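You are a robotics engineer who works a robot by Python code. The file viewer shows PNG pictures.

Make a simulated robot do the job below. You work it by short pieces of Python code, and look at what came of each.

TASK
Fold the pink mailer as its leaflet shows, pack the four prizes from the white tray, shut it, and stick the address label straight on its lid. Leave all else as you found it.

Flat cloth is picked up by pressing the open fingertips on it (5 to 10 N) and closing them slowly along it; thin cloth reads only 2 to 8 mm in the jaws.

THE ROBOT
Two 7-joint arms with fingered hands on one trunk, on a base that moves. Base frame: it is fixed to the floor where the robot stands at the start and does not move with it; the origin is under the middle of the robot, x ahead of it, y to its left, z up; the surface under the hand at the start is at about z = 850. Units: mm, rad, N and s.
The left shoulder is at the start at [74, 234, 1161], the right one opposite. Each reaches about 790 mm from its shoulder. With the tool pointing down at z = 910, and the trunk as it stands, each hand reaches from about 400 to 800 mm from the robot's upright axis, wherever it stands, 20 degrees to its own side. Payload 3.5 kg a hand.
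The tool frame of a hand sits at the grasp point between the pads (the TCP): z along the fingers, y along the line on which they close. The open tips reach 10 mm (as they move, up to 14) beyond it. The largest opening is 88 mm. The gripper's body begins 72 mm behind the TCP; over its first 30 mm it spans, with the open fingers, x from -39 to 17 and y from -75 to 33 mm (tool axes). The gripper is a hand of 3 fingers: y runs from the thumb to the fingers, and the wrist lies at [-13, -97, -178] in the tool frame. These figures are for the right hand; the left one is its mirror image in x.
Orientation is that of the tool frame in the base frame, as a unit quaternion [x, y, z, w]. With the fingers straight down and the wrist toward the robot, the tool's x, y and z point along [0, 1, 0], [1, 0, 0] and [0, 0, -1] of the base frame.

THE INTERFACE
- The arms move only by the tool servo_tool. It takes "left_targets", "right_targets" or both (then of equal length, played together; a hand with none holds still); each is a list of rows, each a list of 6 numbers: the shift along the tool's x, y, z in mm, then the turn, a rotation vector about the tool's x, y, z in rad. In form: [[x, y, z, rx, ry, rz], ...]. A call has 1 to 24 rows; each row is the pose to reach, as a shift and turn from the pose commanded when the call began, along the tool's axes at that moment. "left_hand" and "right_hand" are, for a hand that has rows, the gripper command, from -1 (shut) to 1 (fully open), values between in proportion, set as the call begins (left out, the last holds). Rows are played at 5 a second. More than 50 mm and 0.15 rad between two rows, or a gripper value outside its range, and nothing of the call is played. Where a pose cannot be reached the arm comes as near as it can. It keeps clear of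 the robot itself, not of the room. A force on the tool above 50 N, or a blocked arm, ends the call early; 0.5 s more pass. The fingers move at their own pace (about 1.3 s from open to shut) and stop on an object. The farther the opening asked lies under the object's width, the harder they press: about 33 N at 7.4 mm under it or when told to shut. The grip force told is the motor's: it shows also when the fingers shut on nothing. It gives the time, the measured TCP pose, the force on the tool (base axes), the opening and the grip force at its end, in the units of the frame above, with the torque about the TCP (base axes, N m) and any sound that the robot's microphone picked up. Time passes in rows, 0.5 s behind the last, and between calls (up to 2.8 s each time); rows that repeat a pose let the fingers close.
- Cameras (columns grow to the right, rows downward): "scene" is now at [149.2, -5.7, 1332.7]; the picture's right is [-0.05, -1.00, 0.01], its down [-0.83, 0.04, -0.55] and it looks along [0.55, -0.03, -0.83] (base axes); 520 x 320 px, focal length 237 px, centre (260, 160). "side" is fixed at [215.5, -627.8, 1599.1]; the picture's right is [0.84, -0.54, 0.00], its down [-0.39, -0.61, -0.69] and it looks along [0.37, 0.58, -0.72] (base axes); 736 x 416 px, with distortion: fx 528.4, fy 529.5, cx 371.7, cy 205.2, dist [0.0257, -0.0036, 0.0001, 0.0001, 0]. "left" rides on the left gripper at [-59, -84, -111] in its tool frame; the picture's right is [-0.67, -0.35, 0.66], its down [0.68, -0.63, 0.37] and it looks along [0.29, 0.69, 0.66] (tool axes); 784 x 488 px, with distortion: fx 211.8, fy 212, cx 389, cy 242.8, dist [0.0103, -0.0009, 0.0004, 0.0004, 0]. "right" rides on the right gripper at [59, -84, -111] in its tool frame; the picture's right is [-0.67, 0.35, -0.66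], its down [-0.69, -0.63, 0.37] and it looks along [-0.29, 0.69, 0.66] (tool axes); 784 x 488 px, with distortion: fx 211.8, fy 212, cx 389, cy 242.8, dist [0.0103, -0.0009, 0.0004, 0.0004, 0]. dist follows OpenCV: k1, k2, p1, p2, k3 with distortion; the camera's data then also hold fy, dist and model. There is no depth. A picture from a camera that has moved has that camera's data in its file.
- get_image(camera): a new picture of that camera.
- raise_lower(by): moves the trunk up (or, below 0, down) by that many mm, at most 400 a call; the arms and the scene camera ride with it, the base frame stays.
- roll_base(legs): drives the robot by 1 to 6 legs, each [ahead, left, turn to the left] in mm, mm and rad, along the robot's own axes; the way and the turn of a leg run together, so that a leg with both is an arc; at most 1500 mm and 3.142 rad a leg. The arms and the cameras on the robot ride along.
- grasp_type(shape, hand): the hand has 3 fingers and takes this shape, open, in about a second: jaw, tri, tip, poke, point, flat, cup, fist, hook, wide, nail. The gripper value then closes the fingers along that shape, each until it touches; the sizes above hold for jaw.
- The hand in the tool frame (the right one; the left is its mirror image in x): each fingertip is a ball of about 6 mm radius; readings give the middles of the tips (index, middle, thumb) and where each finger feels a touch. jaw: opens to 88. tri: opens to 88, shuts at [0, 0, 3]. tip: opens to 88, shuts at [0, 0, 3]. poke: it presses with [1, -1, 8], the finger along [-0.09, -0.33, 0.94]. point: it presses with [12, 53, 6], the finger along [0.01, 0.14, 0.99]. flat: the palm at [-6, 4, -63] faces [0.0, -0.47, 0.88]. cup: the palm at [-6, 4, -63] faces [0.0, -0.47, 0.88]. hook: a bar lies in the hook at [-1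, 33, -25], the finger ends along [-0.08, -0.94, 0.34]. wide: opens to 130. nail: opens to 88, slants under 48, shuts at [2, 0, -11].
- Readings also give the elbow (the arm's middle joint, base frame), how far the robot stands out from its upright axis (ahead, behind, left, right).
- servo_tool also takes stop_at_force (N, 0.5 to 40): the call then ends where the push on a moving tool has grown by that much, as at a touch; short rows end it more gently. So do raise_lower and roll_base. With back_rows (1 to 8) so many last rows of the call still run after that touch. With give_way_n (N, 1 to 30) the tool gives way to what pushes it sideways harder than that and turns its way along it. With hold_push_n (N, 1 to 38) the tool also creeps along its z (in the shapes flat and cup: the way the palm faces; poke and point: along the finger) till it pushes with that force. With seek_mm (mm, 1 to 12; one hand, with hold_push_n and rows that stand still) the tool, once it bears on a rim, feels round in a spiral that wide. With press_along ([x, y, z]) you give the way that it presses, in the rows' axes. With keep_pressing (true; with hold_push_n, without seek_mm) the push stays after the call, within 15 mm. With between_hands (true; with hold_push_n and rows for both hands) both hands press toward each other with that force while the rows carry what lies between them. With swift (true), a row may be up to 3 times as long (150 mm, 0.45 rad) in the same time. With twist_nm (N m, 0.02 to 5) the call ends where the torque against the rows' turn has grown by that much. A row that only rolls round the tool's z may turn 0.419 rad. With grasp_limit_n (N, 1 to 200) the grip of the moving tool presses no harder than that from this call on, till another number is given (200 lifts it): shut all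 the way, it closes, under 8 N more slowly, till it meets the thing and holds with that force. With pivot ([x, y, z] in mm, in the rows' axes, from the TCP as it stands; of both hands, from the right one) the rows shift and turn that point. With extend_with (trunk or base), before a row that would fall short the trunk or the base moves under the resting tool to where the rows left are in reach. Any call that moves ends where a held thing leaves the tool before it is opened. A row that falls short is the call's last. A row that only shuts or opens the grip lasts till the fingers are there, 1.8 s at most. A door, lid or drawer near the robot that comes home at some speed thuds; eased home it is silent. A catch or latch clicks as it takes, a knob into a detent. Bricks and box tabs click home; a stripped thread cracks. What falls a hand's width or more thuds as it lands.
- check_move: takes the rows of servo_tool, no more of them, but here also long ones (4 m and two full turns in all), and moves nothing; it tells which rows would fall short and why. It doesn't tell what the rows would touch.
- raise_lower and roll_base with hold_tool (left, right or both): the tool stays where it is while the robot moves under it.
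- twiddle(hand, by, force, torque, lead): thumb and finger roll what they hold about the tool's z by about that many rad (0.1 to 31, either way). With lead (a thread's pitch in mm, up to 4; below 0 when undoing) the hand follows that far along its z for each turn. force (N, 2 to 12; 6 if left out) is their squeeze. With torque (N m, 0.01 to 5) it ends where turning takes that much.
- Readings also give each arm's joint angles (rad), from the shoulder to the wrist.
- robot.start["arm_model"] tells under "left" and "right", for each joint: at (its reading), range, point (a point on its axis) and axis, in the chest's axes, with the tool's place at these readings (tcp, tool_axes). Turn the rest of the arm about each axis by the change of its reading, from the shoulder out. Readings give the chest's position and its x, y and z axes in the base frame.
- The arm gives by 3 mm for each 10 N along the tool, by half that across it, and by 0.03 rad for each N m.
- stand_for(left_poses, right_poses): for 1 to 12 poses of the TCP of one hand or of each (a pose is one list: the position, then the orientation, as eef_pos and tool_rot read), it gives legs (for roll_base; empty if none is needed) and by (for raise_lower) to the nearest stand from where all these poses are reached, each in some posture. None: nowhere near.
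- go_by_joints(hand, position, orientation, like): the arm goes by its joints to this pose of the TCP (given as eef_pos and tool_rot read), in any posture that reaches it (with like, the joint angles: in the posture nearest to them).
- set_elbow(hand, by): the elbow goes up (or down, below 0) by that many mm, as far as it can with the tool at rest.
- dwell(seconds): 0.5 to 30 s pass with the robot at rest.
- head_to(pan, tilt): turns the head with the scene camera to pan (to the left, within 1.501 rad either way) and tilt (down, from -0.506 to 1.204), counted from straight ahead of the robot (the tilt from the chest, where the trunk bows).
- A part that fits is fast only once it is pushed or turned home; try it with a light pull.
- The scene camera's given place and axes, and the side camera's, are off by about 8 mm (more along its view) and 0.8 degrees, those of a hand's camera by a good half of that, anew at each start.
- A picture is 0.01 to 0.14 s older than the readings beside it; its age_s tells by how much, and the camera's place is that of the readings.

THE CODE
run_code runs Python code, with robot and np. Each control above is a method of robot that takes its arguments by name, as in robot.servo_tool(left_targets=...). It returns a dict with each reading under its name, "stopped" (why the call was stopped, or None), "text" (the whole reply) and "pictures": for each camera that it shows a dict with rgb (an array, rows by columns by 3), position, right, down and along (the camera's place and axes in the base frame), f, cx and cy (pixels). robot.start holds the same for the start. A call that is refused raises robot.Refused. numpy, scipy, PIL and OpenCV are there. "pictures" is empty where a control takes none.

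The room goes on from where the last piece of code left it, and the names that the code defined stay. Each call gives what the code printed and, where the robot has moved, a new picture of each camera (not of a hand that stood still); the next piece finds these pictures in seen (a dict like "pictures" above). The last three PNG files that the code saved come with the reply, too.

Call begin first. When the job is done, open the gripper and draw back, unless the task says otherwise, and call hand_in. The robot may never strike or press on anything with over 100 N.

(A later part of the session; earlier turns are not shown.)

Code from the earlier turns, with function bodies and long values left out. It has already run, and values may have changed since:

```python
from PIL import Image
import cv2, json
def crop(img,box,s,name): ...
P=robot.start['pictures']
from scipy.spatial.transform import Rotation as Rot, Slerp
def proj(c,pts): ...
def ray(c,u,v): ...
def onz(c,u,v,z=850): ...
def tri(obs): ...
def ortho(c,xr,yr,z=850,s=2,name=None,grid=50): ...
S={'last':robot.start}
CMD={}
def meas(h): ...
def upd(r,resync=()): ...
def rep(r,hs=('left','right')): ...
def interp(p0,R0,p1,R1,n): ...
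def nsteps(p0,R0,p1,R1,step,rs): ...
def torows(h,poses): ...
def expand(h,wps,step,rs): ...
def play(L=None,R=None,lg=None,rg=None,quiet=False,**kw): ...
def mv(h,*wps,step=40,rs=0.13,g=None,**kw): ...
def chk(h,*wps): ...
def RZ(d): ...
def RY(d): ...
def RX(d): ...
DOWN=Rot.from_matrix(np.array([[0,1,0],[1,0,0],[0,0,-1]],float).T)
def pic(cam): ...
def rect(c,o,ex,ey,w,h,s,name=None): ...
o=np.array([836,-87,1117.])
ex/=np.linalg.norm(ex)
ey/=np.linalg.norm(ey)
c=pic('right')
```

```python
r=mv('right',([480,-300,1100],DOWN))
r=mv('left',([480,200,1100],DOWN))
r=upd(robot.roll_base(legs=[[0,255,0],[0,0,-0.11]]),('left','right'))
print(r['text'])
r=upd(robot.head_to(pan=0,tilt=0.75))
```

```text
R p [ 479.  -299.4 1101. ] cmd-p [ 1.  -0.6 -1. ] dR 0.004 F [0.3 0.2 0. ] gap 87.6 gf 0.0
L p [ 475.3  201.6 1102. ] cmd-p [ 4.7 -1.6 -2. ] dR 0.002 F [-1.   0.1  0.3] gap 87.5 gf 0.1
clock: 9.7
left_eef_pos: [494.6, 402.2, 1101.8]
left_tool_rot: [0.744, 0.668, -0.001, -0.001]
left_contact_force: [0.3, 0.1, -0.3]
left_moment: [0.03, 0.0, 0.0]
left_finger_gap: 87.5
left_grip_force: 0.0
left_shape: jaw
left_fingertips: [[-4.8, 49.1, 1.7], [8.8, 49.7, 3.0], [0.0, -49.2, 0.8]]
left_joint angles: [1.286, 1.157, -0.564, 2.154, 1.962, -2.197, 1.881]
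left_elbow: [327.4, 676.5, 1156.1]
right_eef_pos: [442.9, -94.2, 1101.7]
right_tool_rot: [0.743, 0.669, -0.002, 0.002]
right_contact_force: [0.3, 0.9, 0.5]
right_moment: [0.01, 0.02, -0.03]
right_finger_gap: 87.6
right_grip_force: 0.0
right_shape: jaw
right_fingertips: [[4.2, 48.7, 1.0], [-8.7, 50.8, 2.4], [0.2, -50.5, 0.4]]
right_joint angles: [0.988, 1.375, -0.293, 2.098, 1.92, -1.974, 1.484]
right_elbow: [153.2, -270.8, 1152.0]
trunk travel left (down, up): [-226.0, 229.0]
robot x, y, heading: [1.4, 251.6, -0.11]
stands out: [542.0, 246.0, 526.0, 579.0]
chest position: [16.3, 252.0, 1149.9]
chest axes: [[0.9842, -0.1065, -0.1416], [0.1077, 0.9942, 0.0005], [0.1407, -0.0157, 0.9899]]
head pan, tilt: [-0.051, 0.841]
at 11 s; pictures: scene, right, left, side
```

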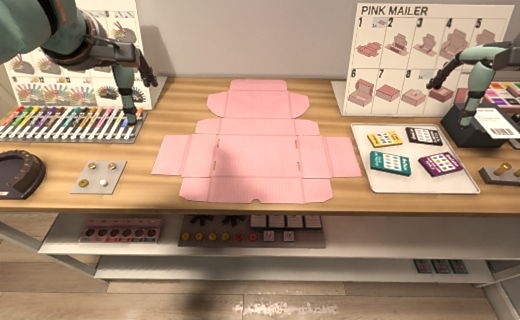

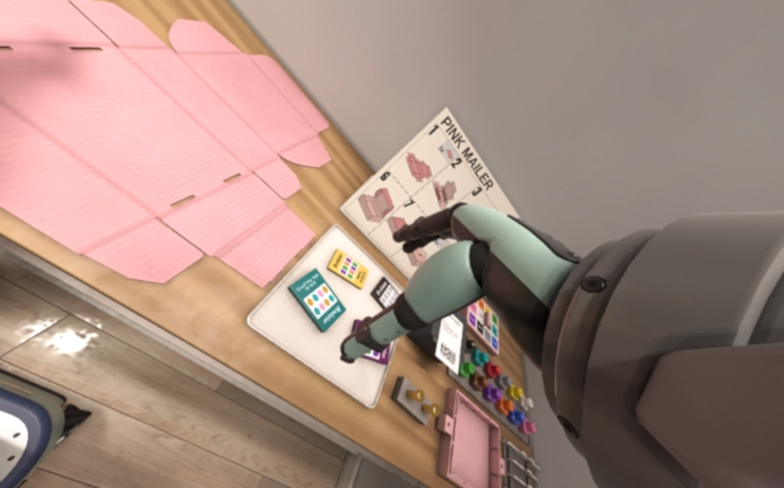

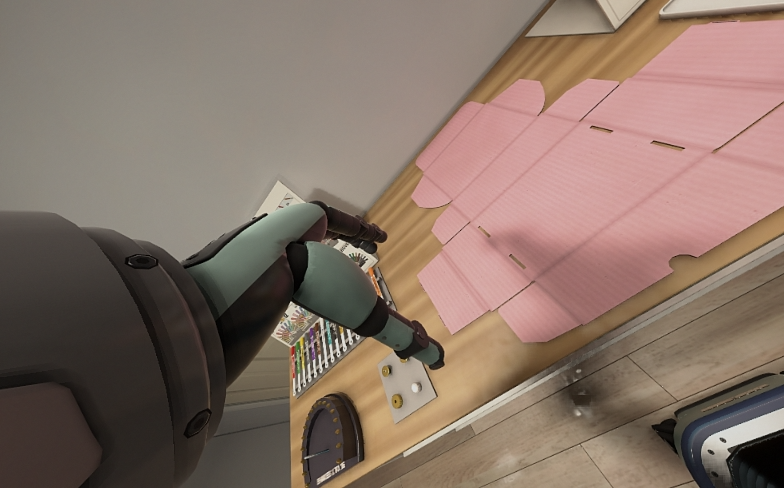

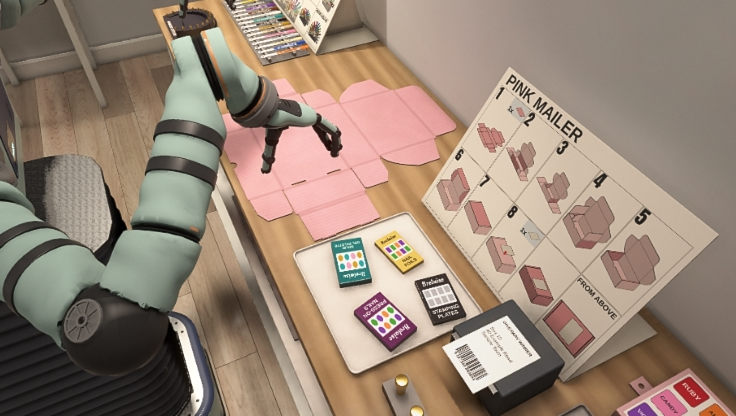

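```python
WO=np.array([573,205,850.]); WR=RZ(-6.3)
def toW(p): return WR.inv().apply(np.array(p,float)-WO)
def toB(p): return WR.apply(np.array(p,float))+WO
def camW(c):
    d=dict(c); d['position']=toW(c['position'])
    for k in ('right','down','along'): d[k]=WR.inv().apply(c[k])
    return d
def meas(h):
    r=S['last']; return toW(r[h+'_eef_pos']),WR.inv()*Rot.from_quat(r[h+'_tool_rot'])
def force(h): return WR.inv().apply(S['last'][h+'_contact_force'])
def tips(h):
    p,R=meas(h); return p+R.apply(np.array(S['last'][h+'_fingertips'],float))
def rep(r,hs=('left','right')):
    for h in hs:
        p,R=meas(h)
        print(h[0].upper(),'p',p,'cmd-p',CMD[h][0]-p,'dR %.3f'%(CMD[h][1]*R.inv()).magnitude(),'F',force(h),'gap',r[h+'_finger_gap'],'gf',r[h+'_grip_force'],'tips',tips(h).round(1).tolist())
    known=('clock','left_eef','right_eef','left_tool','right_tool','left_contact','right_contact','left_moment','right_moment','left_finger_gap','right_finger_gap','left_grip_f','right_grip_f','left_shape','right_shape','left_fingertips','right_fingertips','left_joint','right_joint','left_elbow','right_elbow','trunk travel','robot x','stands out','chest','head pan')
    ex=[l for l in r['text'].split('\n') if l.strip() and not l.startswith(known)]
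    if r['stopped']: print('STOPPED:',r['stopped'])
    if ex: print('  |',' | '.join(ex))
def pic(cam):
    r=robot.get_image(camera=cam); return camW(r['pictures'][cam])
for h in CMD: CMD[h]=meas(h)
def shape(h,s):
    r=upd(robot.grasp_type(shape=s,hand=h)); rep(r,[h]); return r
_onz=onz
def onz(c,u,v,z=0): return _onz(c,u,v,z)
shape('left','nail'); shape('right','nail')
mv('left',([-60,290,100],DOWN))
mv('right',([-60,-230,130],DOWN),g=0)
c=pic('left'); crop(c['rgb'],(280,160,600,400),4,'a.png')
c=pic('right'); crop(c['rgb'],(250,160,570,400),4,'b.png')
```

```text
L p [-99.7 187.8 251.9] cmd-p [0. 0. 0.] dR 0.000 F [ 0.2 -0.4  0.5] gap 85.9 gf 0.0 tips [[-51.8, 186.5, 249.9], [-102.1, 195.4, 286.7], [-148.9, 187.7, 251.2]]
R p [ -96.5 -311.4  251.9] cmd-p [ 0.   0.  -0.1] dR 0.000 F [-1.5 -0.2 -0.6] gap 86.3 gf 0.0 tips [[-47.8, -309.7, 250.8], [-100.2, -319.3, 289.1], [-147.0, -311.4, 251.5]]
L p [-61.2 290.  101. ] cmd-p [ 1.2 -0.  -1. ] dR 0.004 F [1.3 1.1 0.3] gap 85.8 gf 0.0 tips [[-12.7, 290.4, 99.1], [-64.5, 297.2, 141.0], [-110.4, 289.9, 100.3]]
  | left joints allow a turn about the tool's z of: [2.094, -1.047]
R p [ -58.9 -226.9  131.1] cmd-p [-1.1 -3.1 -1.1] dR 0.008 F [-0.4 -0.1 -0.4] gap 39.1 gf 0.1 tips [[-35.7, -225.7, 143.0], [-61.9, -234.1, 171.6], [-82.9, -225.7, 142.6]]
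  | right joints allow a turn about the tool's z of: [0.873, -2.269]
at 16 s; pictures: scene, right, left, side, a.png, b.png
```

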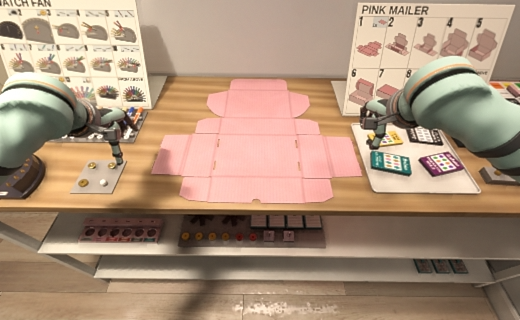

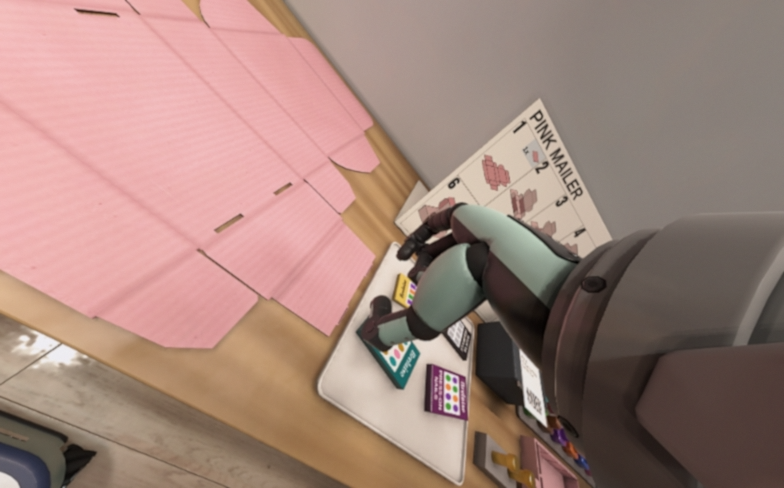

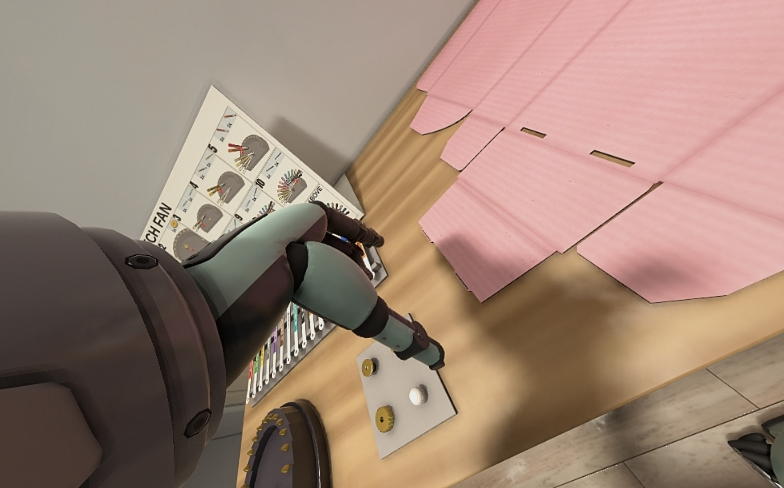

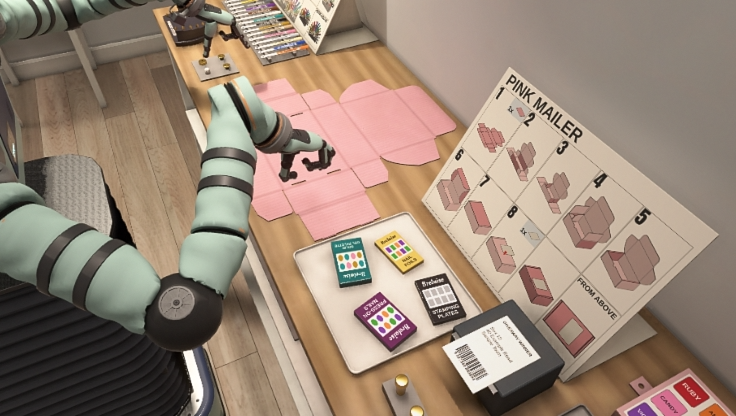

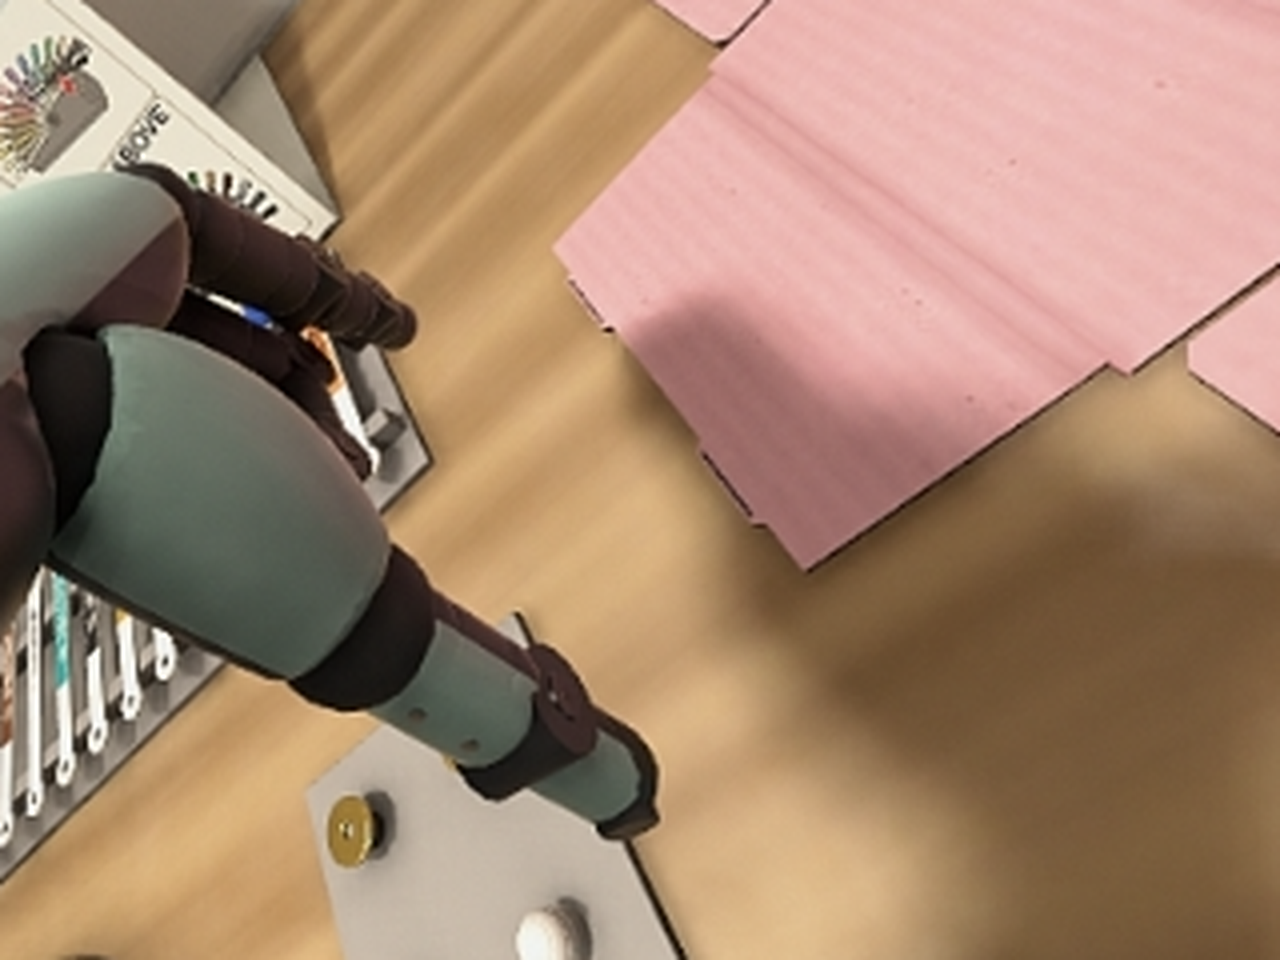

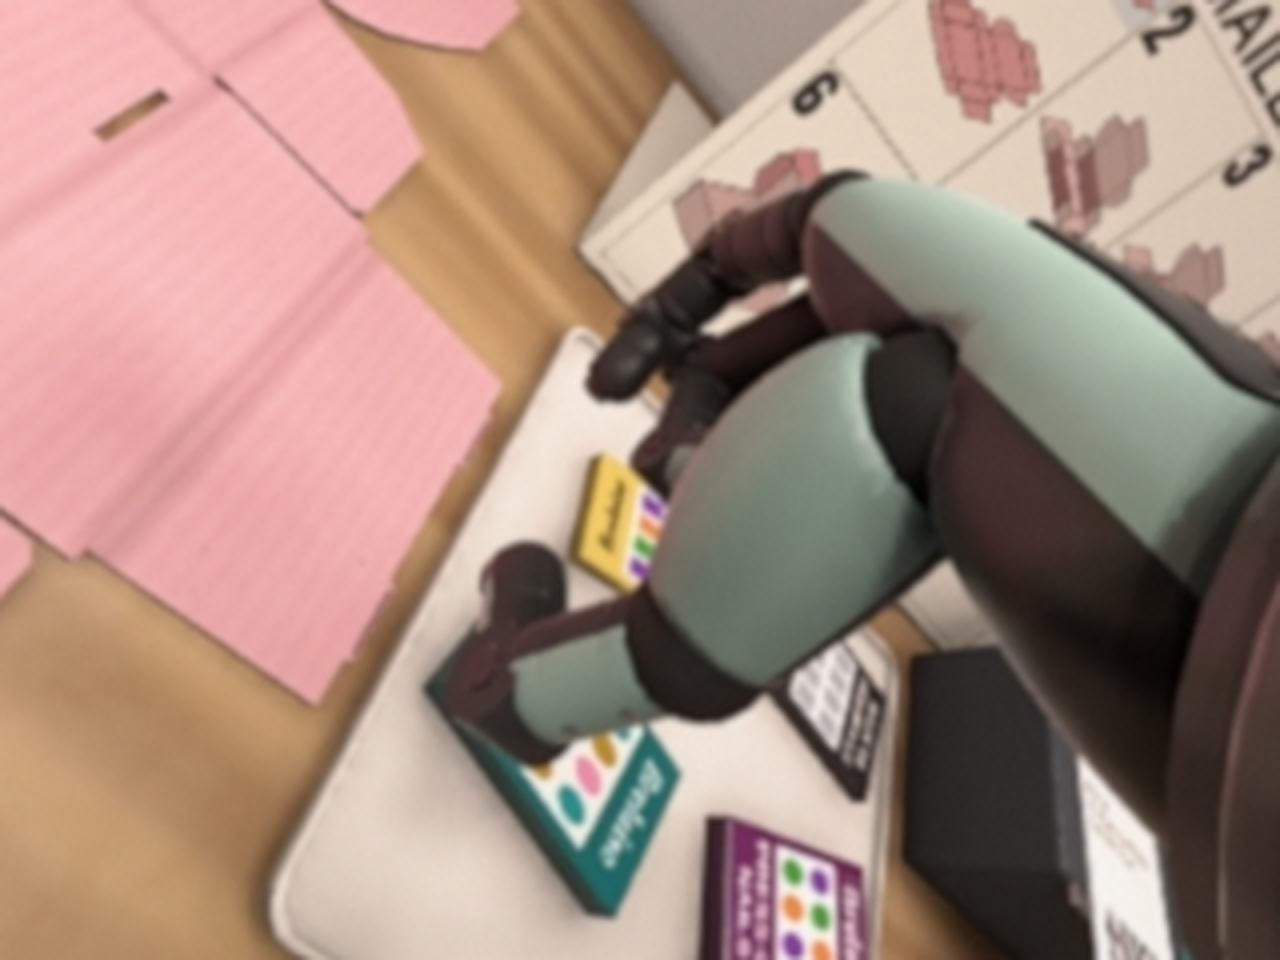

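```python
def view(c,center,fov=50,size=900,up=(0,0,1),name=None):
    # virtual upright pinhole view from the camera's place
    a=np.array(center,float)-c['position']; a/=np.linalg.norm(a)
    rt=np.cross(a,np.array(up,float)); rt/=np.linalg.norm(rt); dn=np.cross(a,rt)
    w,h=(size,size) if np.isscalar(size) else size
    f=w/2/np.tan(np.radians(fov/2))
    U,V=np.meshgrid(np.arange(w)-w/2,np.arange(h)-h/2)
    pts=c['position']+100*(a+U.reshape(-1,1)/f*rt+V.reshape(-1,1)/f*dn)
    uv=proj(c,pts).reshape(h,w,2).astype(np.float32)
    im=cv2.remap(c['rgb'],uv[...,0],uv[...,1],cv2.INTER_CUBIC)
    v=dict(position=c['position'],right=rt,down=dn,along=a,f=f,cx=w/2,cy=h/2,rgb=im)
    if name: Image.fromarray(im).save(name)
    return v
mv('left',([-40,220,130],RZ(-30)*DOWN))
mv('right',([0,-40,130],DOWN))
ims=[]
for s,g in (('nail',0),('jaw',-1),('poke',None),('point',None),('tip',-1),('flat',None)):
    shape('right',s)
    if g is not None: mv('right',(None,None),g=g)
    c=pic('left'); ims.append(view(c,[-30,-40,190],fov=70,size=500)['rgb'])
Image.fromarray(np.vstack([np.hstack(ims[:3]),np.hstack(ims[3:])])).save('a.png')
```

```text
L p [-41.3 219.7 129.6] cmd-p [1.3 0.3 0.4] dR 0.005 F [ 0.2 -1.4 -0.7] gap 85.8 gf 0.1 tips [[0.8, 195.5, 128.0], [-40.8, 227.6, 169.6], [-83.8, 244.4, 128.6]]
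  | left joints allow a turn about the tool's z of: [1.745, -1.571]
R p [  2.6 -38.  132.5] cmd-p [-2.6 -2.  -2.5] dR 0.002 F [-0.3  0.5 -0.4] gap 43.7 gf 0.2 tips [[30.0, -38.1, 143.3], [0.2, -45.2, 172.2], [-25.9, -37.3, 143.5]]
  | right joints allow a turn about the tool's z of: [0.873, -2.269]
R p [  2.5 -38.1 132.4] cmd-p [-2.5 -1.9 -2.4] dR 0.002 F [0. 0. 0.] gap 87.5 gf 0.0 tips [[51.8, -37.9, 130.0], [0.1, -45.2, 172.1], [-47.8, -36.8, 132.2]]
R p [  2.5 -38.1 132.4] cmd-p [-2.5 -1.9 -2.4] dR 0.002 F [1.  0.2 0.4] gap 45.5 gf 0.0 tips [[28.4, -38.8, 143.4], [0.1, -45.2, 172.1], [-27.6, -38.0, 142.4]]
  | left_mean force: [0.08, -0.17, 0.08] | right_mean force: [0.13, -0.04, -0.03] | right joints allow a turn about the tool's z of: [0.873, -2.269]
R p [  2.5 -38.1 132.4] cmd-p [-2.5 -1.9 -2.4] dR 0.002 F [0.5 0.4 0.7] gap 78.3 gf 0.0 tips [[49.8, -34.0, 130.3], [45.2, -46.8, 127.6], [-46.6, -36.6, 131.4]]
R p [  2.5 -38.1 132.4] cmd-p [-2.5 -1.9 -2.4] dR 0.002 F [ 0.4  0.2 -0.1] gap 7.5 gf 0.1 tips [[35.0, -33.4, 129.7], [3.3, -47.1, 129.8], [1.3, -37.8, 130.2]]
  | left_mean force: [0.03, -0.12, 0.15] | right_mean force: [0.07, 0.0, -0.04] | right joints allow a turn about the tool's z of: [0.873, -2.269]
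R p [  2.4 -38.1 132.5] cmd-p [-2.4 -1.9 -2.5] dR 0.002 F [-0.   0.3  0.2] gap 0.0 gf 0.0 tips [[5.4, -36.3, 129.1], [0.8, -46.3, 166.6], [3.0, -27.2, 163.5]]
R p [  2.5 -38.1 132.4] cmd-p [-2.5 -1.9 -2.4] dR 0.002 F [-0.3 -0.4  0.6] gap 0.0 gf 0.0 tips [[58.5, -27.8, 132.8], [-2.9, -45.6, 175.6], [30.7, -22.0, 155.4]]
R p [  2.5 -38.1 132.4] cmd-p [-2.5 -1.9 -2.4] dR 0.002 F [ 0.2 -0.4  0.6] gap 77.8 gf 0.1 tips [[52.2, -37.7, 130.4], [-1.0, -47.0, 173.1], [-40.6, -35.1, 129.0]]
R p [  2.5 -38.1 132.4] cmd-p [-2.5 -1.9 -2.4] dR 0.002 F [ 0.3  0.  -0.2] gap 0.0 gf 33.3 tips [[3.4, -35.8, 129.6], [-1.0, -44.0, 173.4], [-3.7, -38.4, 129.6]]
  | left_mean force: [0.03, 0.01, 0.03] | right_mean force: [0.04, 0.04, -0.06] | right joints allow a turn about the tool's z of: [0.873, -2.269]
R p [  2.5 -38.1 132.4] cmd-p [-2.5 -1.9 -2.4] dR 0.002 F [ 0.5 -0.7  0.4] gap 0.0 gf 0.0 tips [[55.2, -10.9, 134.5], [86.1, -46.3, 144.1], [49.2, -27.9, 165.2]]
at 38 s; pictures: scene, right, left, side, a.png
```

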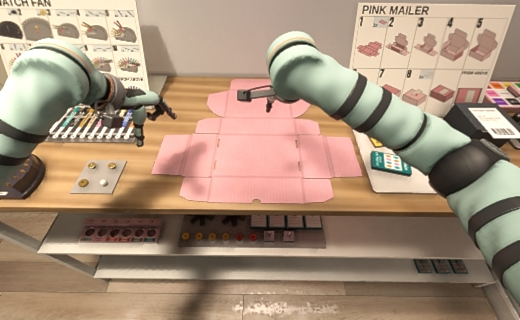

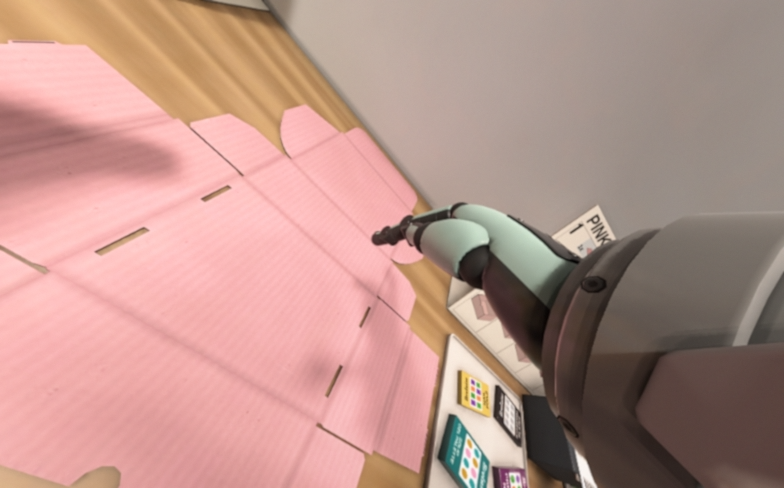

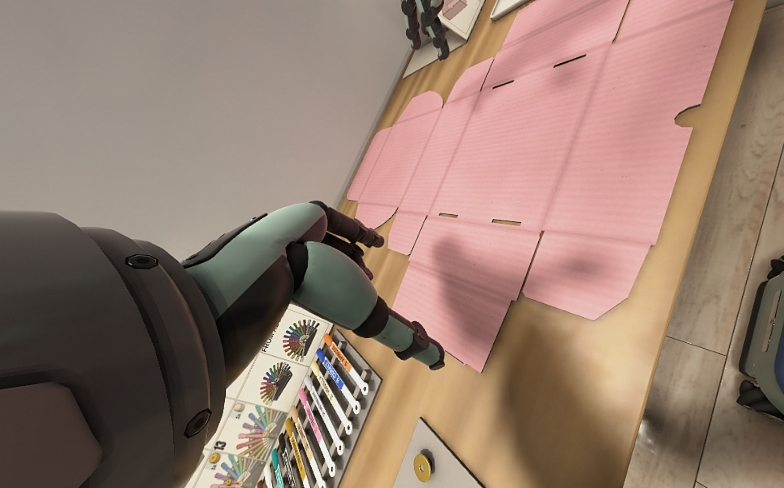

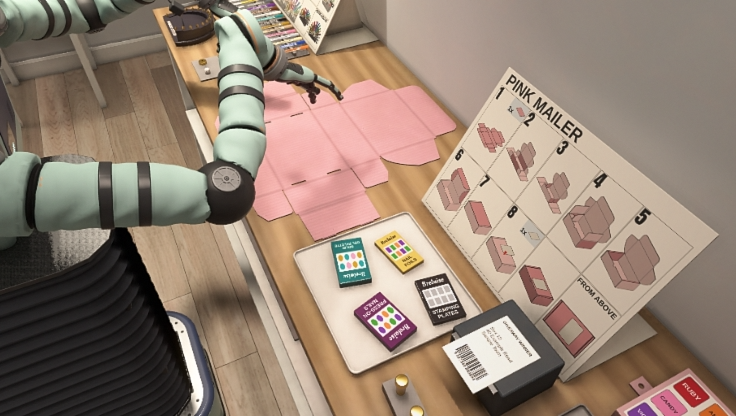

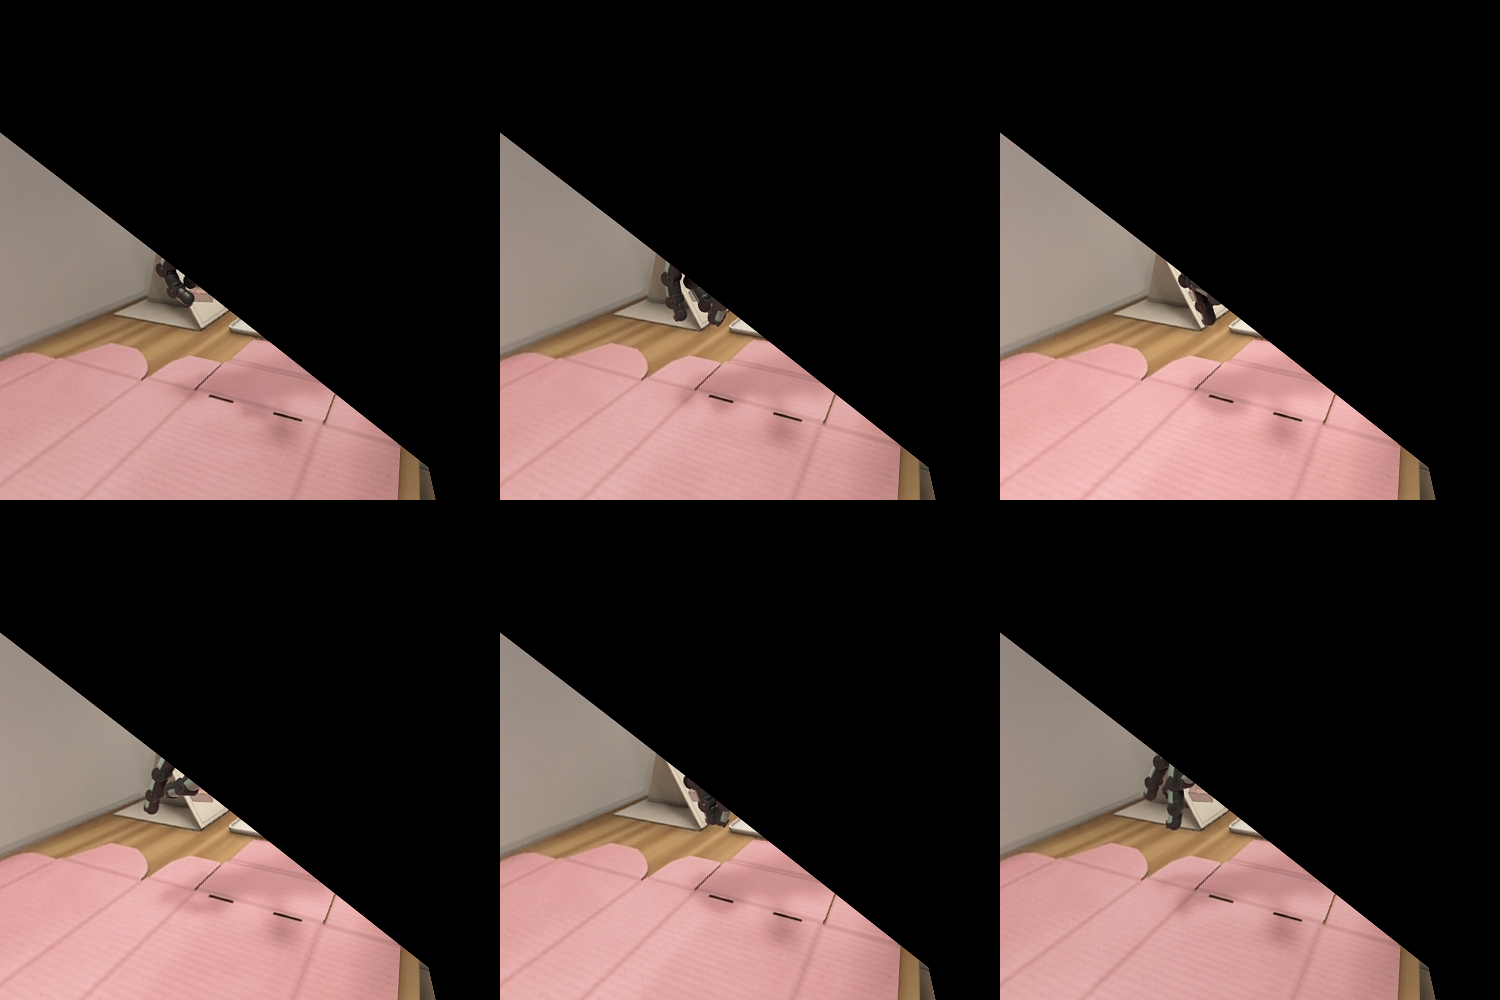

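```python
def play(L=None,R=None,lg=None,rg=None,quiet=False,**kw):
    n=max(len(L or []),len(R or []))
    D={}
    if L: D['left']=L+[L[-1]]*(n-len(L))
    if R: D['right']=R+[R[-1]]*(n-len(R))
    for i in range(0,n,24):
        a=dict(kw)
        for h in D: a[h+'_targets']=torows(h,D[h][i:i+24])
        if lg is not None: a['left_hand']=lg
        if rg is not None: a['right_hand']=rg
        r=upd(robot.servo_tool(**a))
        bad=r['stopped'] or 'hold_push_n' in kw or 'give_way_n' in kw
        for h in D:
            CMD[h]=D[h][i:i+24][-1]
        if r['stopped']: break
    if not quiet: rep(r,list(D))
    for h in D:
        if bad or np.linalg.norm(force(h))<2.0 or np.linalg.norm(CMD[h][0]-meas(h)[0])>12: CMD[h]=meas(h)
    return r
def grip(h,g,n=4,**kw):
    ps=[CMD[h]]*n
    return play(L=ps,lg=g,**kw) if h=='left' else play(R=ps,rg=g,**kw)
for h in CMD: CMD[h]=meas(h)
mv('left',([-20,230,200],RZ(-50)*RY(-35)*DOWN))
ims=[]
for s,g in (('nail',-0.2),('jaw',-1),('poke',None),('point',None),('tip',-1),('jaw',1)):
    r=upd(robot.grasp_type(shape=s,hand='right'))
    if g is not None: r=grip('right',g,8,quiet=True)
    print(s,g,r['right_fingertips'],r['right_finger_gap'])
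    c=pic('left'); ims.append(view(c,[-50,-40,210],fov=55,size=500)['rgb'])
Image.fromarray(np.vstack([np.hstack(ims[:3]),np.hstack(ims[3:])])).save('a.png')
```

```text
L p [-18.9 228.9 200.9] cmd-p [-1.1  1.1 -0.9] dR 0.006 F [-0.9  0.  -0.3] gap 85.8 gf 0.1 tips [[7.6, 197.9, 227.2], [-30.0, 253.2, 231.7], [-44.8, 259.3, 172.1]]
  | left joints allow a turn about the tool's z of: [1.745, -1.92]
nail -0.2 [[1.2, 23.8, -10.2], [-7.9, -2.2, -40.5], [0.4, -25.0, -11.7]] 34.8
jaw -1 [[6.0, 20.3, 3.7], [-7.7, -9.6, -4.1], [1.1, 22.1, -9.6]] 1.7
poke None [[2.8, 3.7, 3.7], [-7.4, -3.2, -34.2], [11.2, 3.4, -30.2]] 0.2
point None [[12.4, 57.0, -1.0], [-7.6, -5.0, -43.2], [15.9, 27.3, -23.2]] 0.2
tip -1 [[5.3, -14.6, -4.9], [-7.7, 1.1, -42.7], [-2.5, 11.4, -3.9]] 0.0
jaw 1 [[4.9, 49.9, 2.5], [-8.8, 49.3, 3.3], [0.0, -50.0, 0.7]] 81.7
at 64 s; pictures: scene, right, left, side, a.png
```

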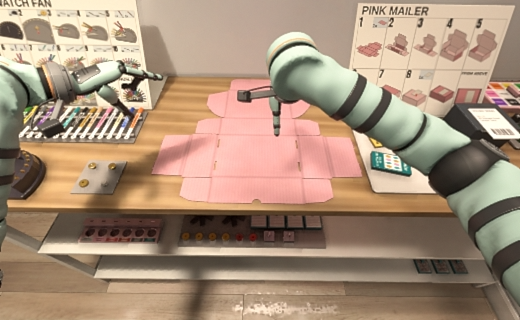

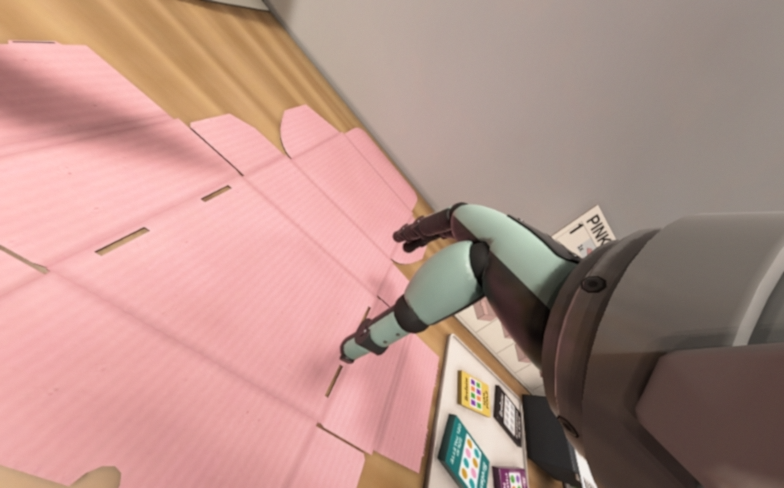

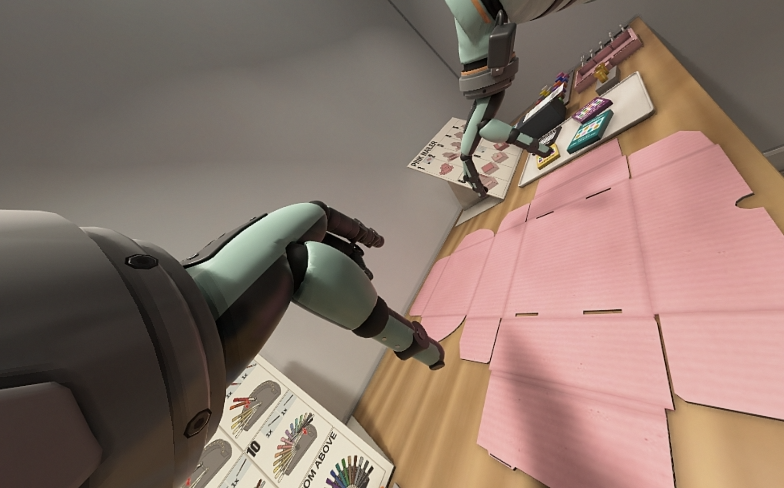

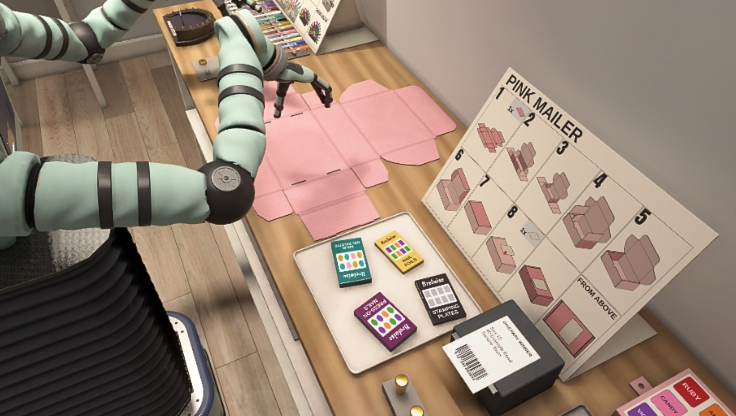

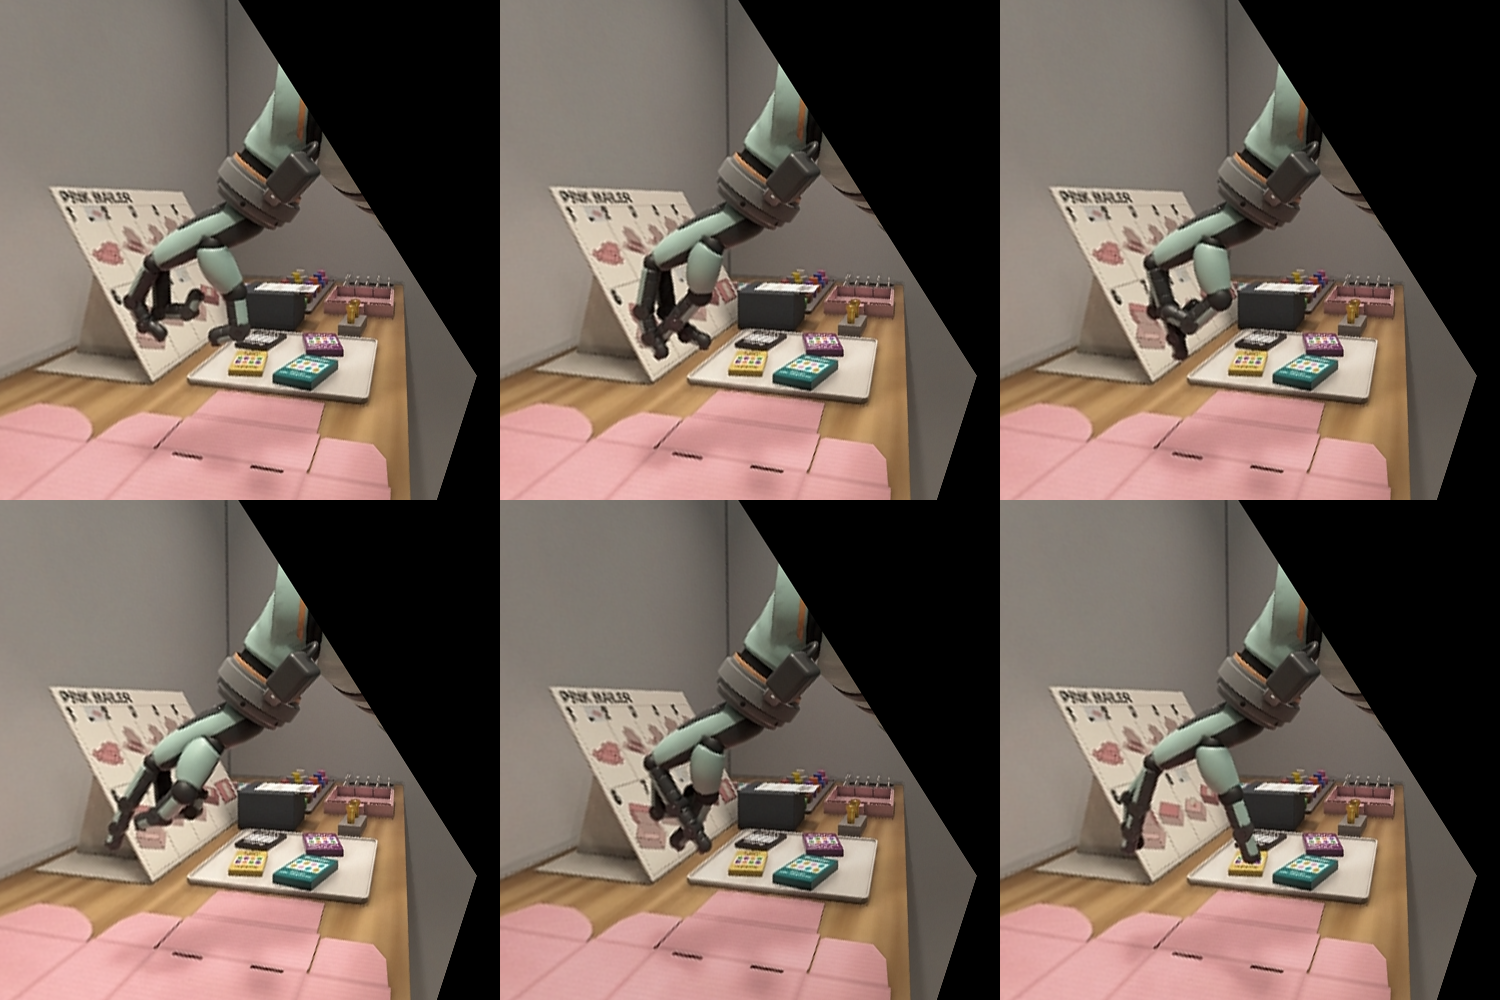

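```python
mv('right',([-60,-230,160],DOWN))
mv('left',([-110,235,80],DOWN))
shape('left','poke')
def touch(h,d,dist,F=2.0,step=3,**kw):
    p,R=CMD[h]; d=np.array(d,float); d/=np.linalg.norm(d)
    return mv(h,(p+d*dist,R),step=step,stop_at_force=F,**kw)
def dwell(t=1.0):
    r=upd(robot.dwell(seconds=t)); return r
mv('left',([-110,235,25],DOWN))
r=touch('left',[0,0,-1],30,F=2,step=2)
print(r['text'])
r=dwell(1.5); rep(r,['left'])
```

```text
R p [ -63.1 -233.5  158.1] cmd-p [3.1 3.5 1.9] dR 0.003 F [-0.5 -0.1 -0.7] gap 81.7 gf 0.1 tips [[-13.2, -228.6, 155.6], [-13.8, -242.3, 154.8], [-113.1, -233.5, 157.4]]
  | right joints allow a turn about the tool's z of: [0.873, -2.094]
L p [-110.4  236.2   81.4] cmd-p [ 0.4 -1.2 -1.4] dR 0.007 F [ 0.1 -0.8  0.2] gap 85.8 gf 0.1 tips [[-61.9, 236.1, 79.6], [-113.7, 243.5, 121.4], [-159.6, 236.5, 80.6]]
  | left joints allow a turn about the tool's z of: [2.443, -0.698]
L p [-110.4  236.2   80.9] cmd-p [0.  0.  0.5] dR 0.000 F [-0.6  0.  -0.1] gap 0.1 gf 0.1 tips [[-105.8, 235.1, 76.7], [-112.0, 244.4, 115.2], [-109.6, 227.7, 114.0]]
L p [-111.4  236.4   23. ] cmd-p [ 1.4 -1.4  2. ] dR 0.002 F [0.3 0.1 0. ] gap 0.1 gf 0.1 tips [[-113.5, 234.8, 21.7], [-114.5, 244.5, 63.3], [-114.8, 230.2, 57.3]]
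  | left joints allow a turn about the tool's z of: [5.236, -0.698]
L p [-109.9  234.9    9.6] cmd-p [ -1.5   1.5 -16.6] dR 0.003 F [-0.1  0.4  0.3] gap 0.1 gf 0.0 tips [[-111.6, 233.1, 7.7], [-113.0, 242.9, 49.9], [-113.2, 228.8, 45.0]]
STOPPED: stopped in row 9 (left hand): the force on the tool changed by as much as was asked; the commanded pose now lies on the row's line, as far along as the tool got
  | left joints allow a turn about the tool's z of: [5.236, -0.873] | stopped in row 9 (left hand): the force on the tool changed by as much as was asked; the commanded pose now lies on the row's line, as far along as the tool got
clock: 75.9
left_eef_pos: [489.5, 450.5, 859.6]
left_tool_rot: [0.743, 0.669, 0.0, -0.001]
left_contact_force: [-0.1, 0.4, 0.3]
left_moment: [-0.03, 0.02, 0.05]
left_finger_gap: 0.1
left_grip_force: 0.0
left_shape: poke
left_fingertips: [[-1.7, -1.7, 1.9], [8.1, -3.1, -40.3], [-6.0, -3.3, -35.4]]
left_joint angles: [0.431, 0.867, -0.377, 2.171, 1.054, -1.761, 1.346]
left_elbow: [214.7, 687.3, 963.7]
right_eef_pos: [484.7, -20.4, 1008.0]
right_tool_rot: [0.746, 0.666, 0.001, -0.002]
right_contact_force: [0.4, 0.7, -0.2]
right_moment: [-0.01, 0.01, -0.03]
right_finger_gap: 81.7
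right_grip_force: 0.0
right_shape: jaw
right_fingertips: [[4.9, 49.9, 2.5], [-8.8, 49.3, 3.3], [0.0, -50.0, 0.7]]
right_joint angles: [0.983, 1.051, -0.518, 2.093, 1.569, -1.997, 1.632]
right_elbow: [215.7, -230.9, 1077.8]
left joints allow a turn about the tool's z of: [5.236, -0.873]
trunk travel left (down, up): [-227.0, 228.0]
robot x, y, heading: [1.4, 251.6, -0.11]
stands out: [576.0, 246.0, 529.0, 530.0]
chest position: [15.6, 253.1, 1149.8]
chest axes: [[0.9843, -0.1062, -0.1409], [0.1073, 0.9942, -0.0001], [0.1401, -0.015, 0.99]]
head pan, tilt: [0.0, 0.75]
stopped in row 9 (left hand): the force on the tool changed by as much as was asked; the commanded pose now lies on the row's line, as far along as the tool got
L p [-110.1  234.8    9.8] cmd-p [ 0.2  0.  -0.2] dR 0.002 F [0.7 0.5 1.2] gap 0.1 gf 0.0 tips [[-110.0, 232.5, 7.8], [-113.3, 242.9, 50.1], [-113.4, 228.8, 45.2]]
  | left_mean force: [-0.07, -0.09, 0.06] | right_mean force: [-0.03, 0.09, -0.05]
at 78 s; pictures: scene, right, left, side
```

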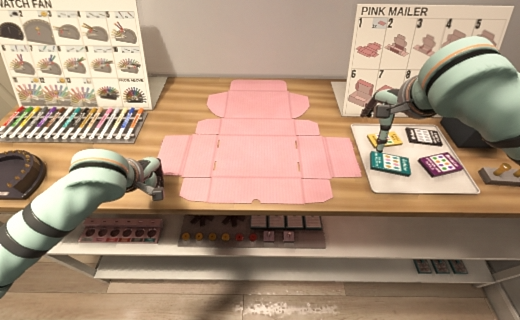

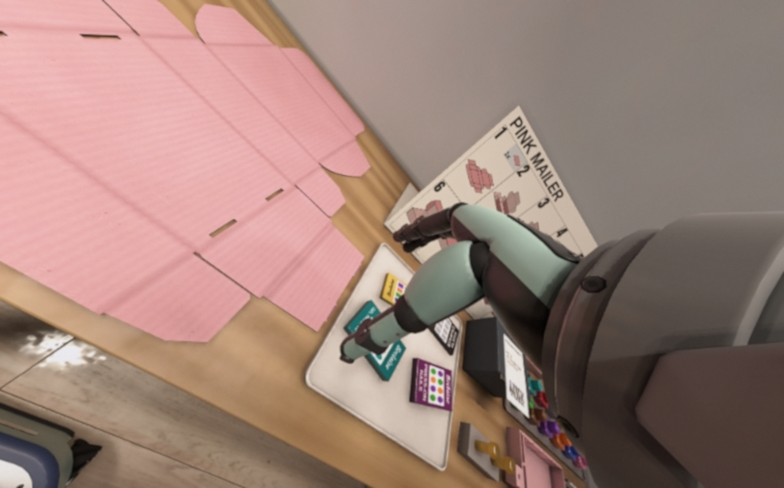

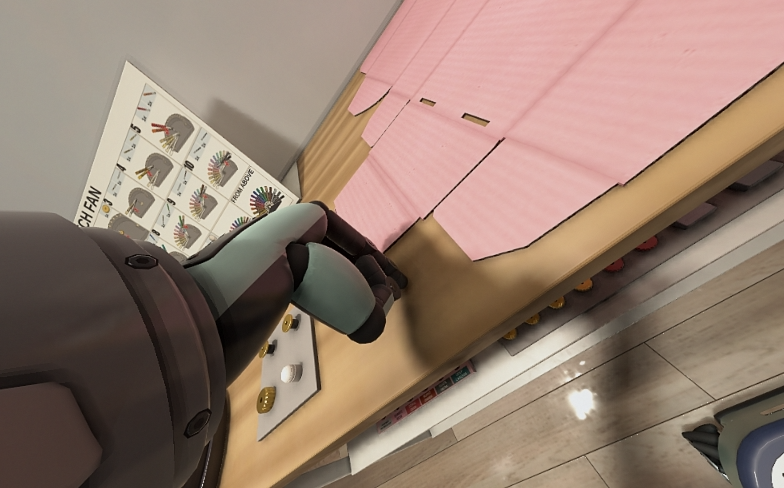

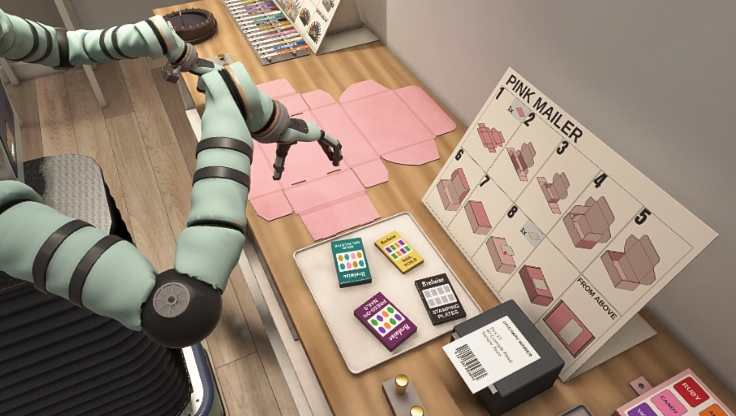

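```python
def mforce(h):
    r=S['last']; k=h+'_mean force'
    return WR.inv().apply(r[k]) if k in r else force(h)
p,R=CMD['left']
for i in range(5):
    q=p+np.array([0,0,-1.0*(i+1)])
    r=upd(robot.servo_tool(left_targets=torows('left',[(q,R)]*5))); CMD['left']=(q,R)
    print(q,meas('left')[0],tips('left')[0],mforce('left').round(2))
print(r['text'][-600:])
mv('left',([-110,235,60],DOWN))
```

```text
[-109.9  234.9    8.6] [-110.3  234.7    9.8] [-109.8  232.8    7.2] [-0.3 -0.1  1.5]
[-109.9  234.9    7.6] [-109.3  235.4    6.5] [-115.2  232.4    6.1] [0.5 0.5 2.2]
[-109.9  234.9    6.6] [-108.6  234.     7.9] [-111.1  231.6    5.4] [-1.6  0.3  3.9]
[-109.9  234.9    5.6] [-110.9  234.4    8. ] [-110.9  232.5    4.9] [-2.1  1.1  9.5]
[-109.9  234.9    4.6] [-110.4  234.5    7.7] [-110.5  232.1    5.6] [-3.2  1.6 10.8]
01]
right_finger_gap: 81.7
right_grip_force: 0.0
right_shape: jaw
right_fingertips: [[4.9, 49.9, 2.5], [-8.8, 49.3, 3.3], [0.0, -50.0, 0.7]]
right_joint angles: [0.983, 1.049, -0.518, 2.089, 1.566, -1.995, 1.628]
right_elbow: [215.7, -230.9, 1077.8]
left joints allow a turn about the tool's z of: [5.236, -1.571]
trunk travel left (down, up): [-227.0, 228.0]
robot x, y, heading: [1.4, 251.6, -0.11]
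stands out: [575.0, 246.0, 528.0, 530.0]
chest position: [12.5, 253.4, 1150.0]
chest axes: [[0.9846, -0.1062, -0.1388], [0.1073, 0.9942, 0.0003], [0.138, -0.0152, 0.9903]]
head pan, tilt: [0.0, 0.75]
L p [-110.6  234.8   59.9] cmd-p [0.6 0.2 0.1] dR 0.004 F [-0.2  0.8  0.2] gap 0.1 gf 0.1 tips [[-111.0, 232.1, 56.5], [-113.8, 242.9, 100.2], [-113.5, 229.9, 94.9]]
  | left joints allow a turn about the tool's z of: [2.793, -0.524]
at 87 s; pictures: scene, left, side
```

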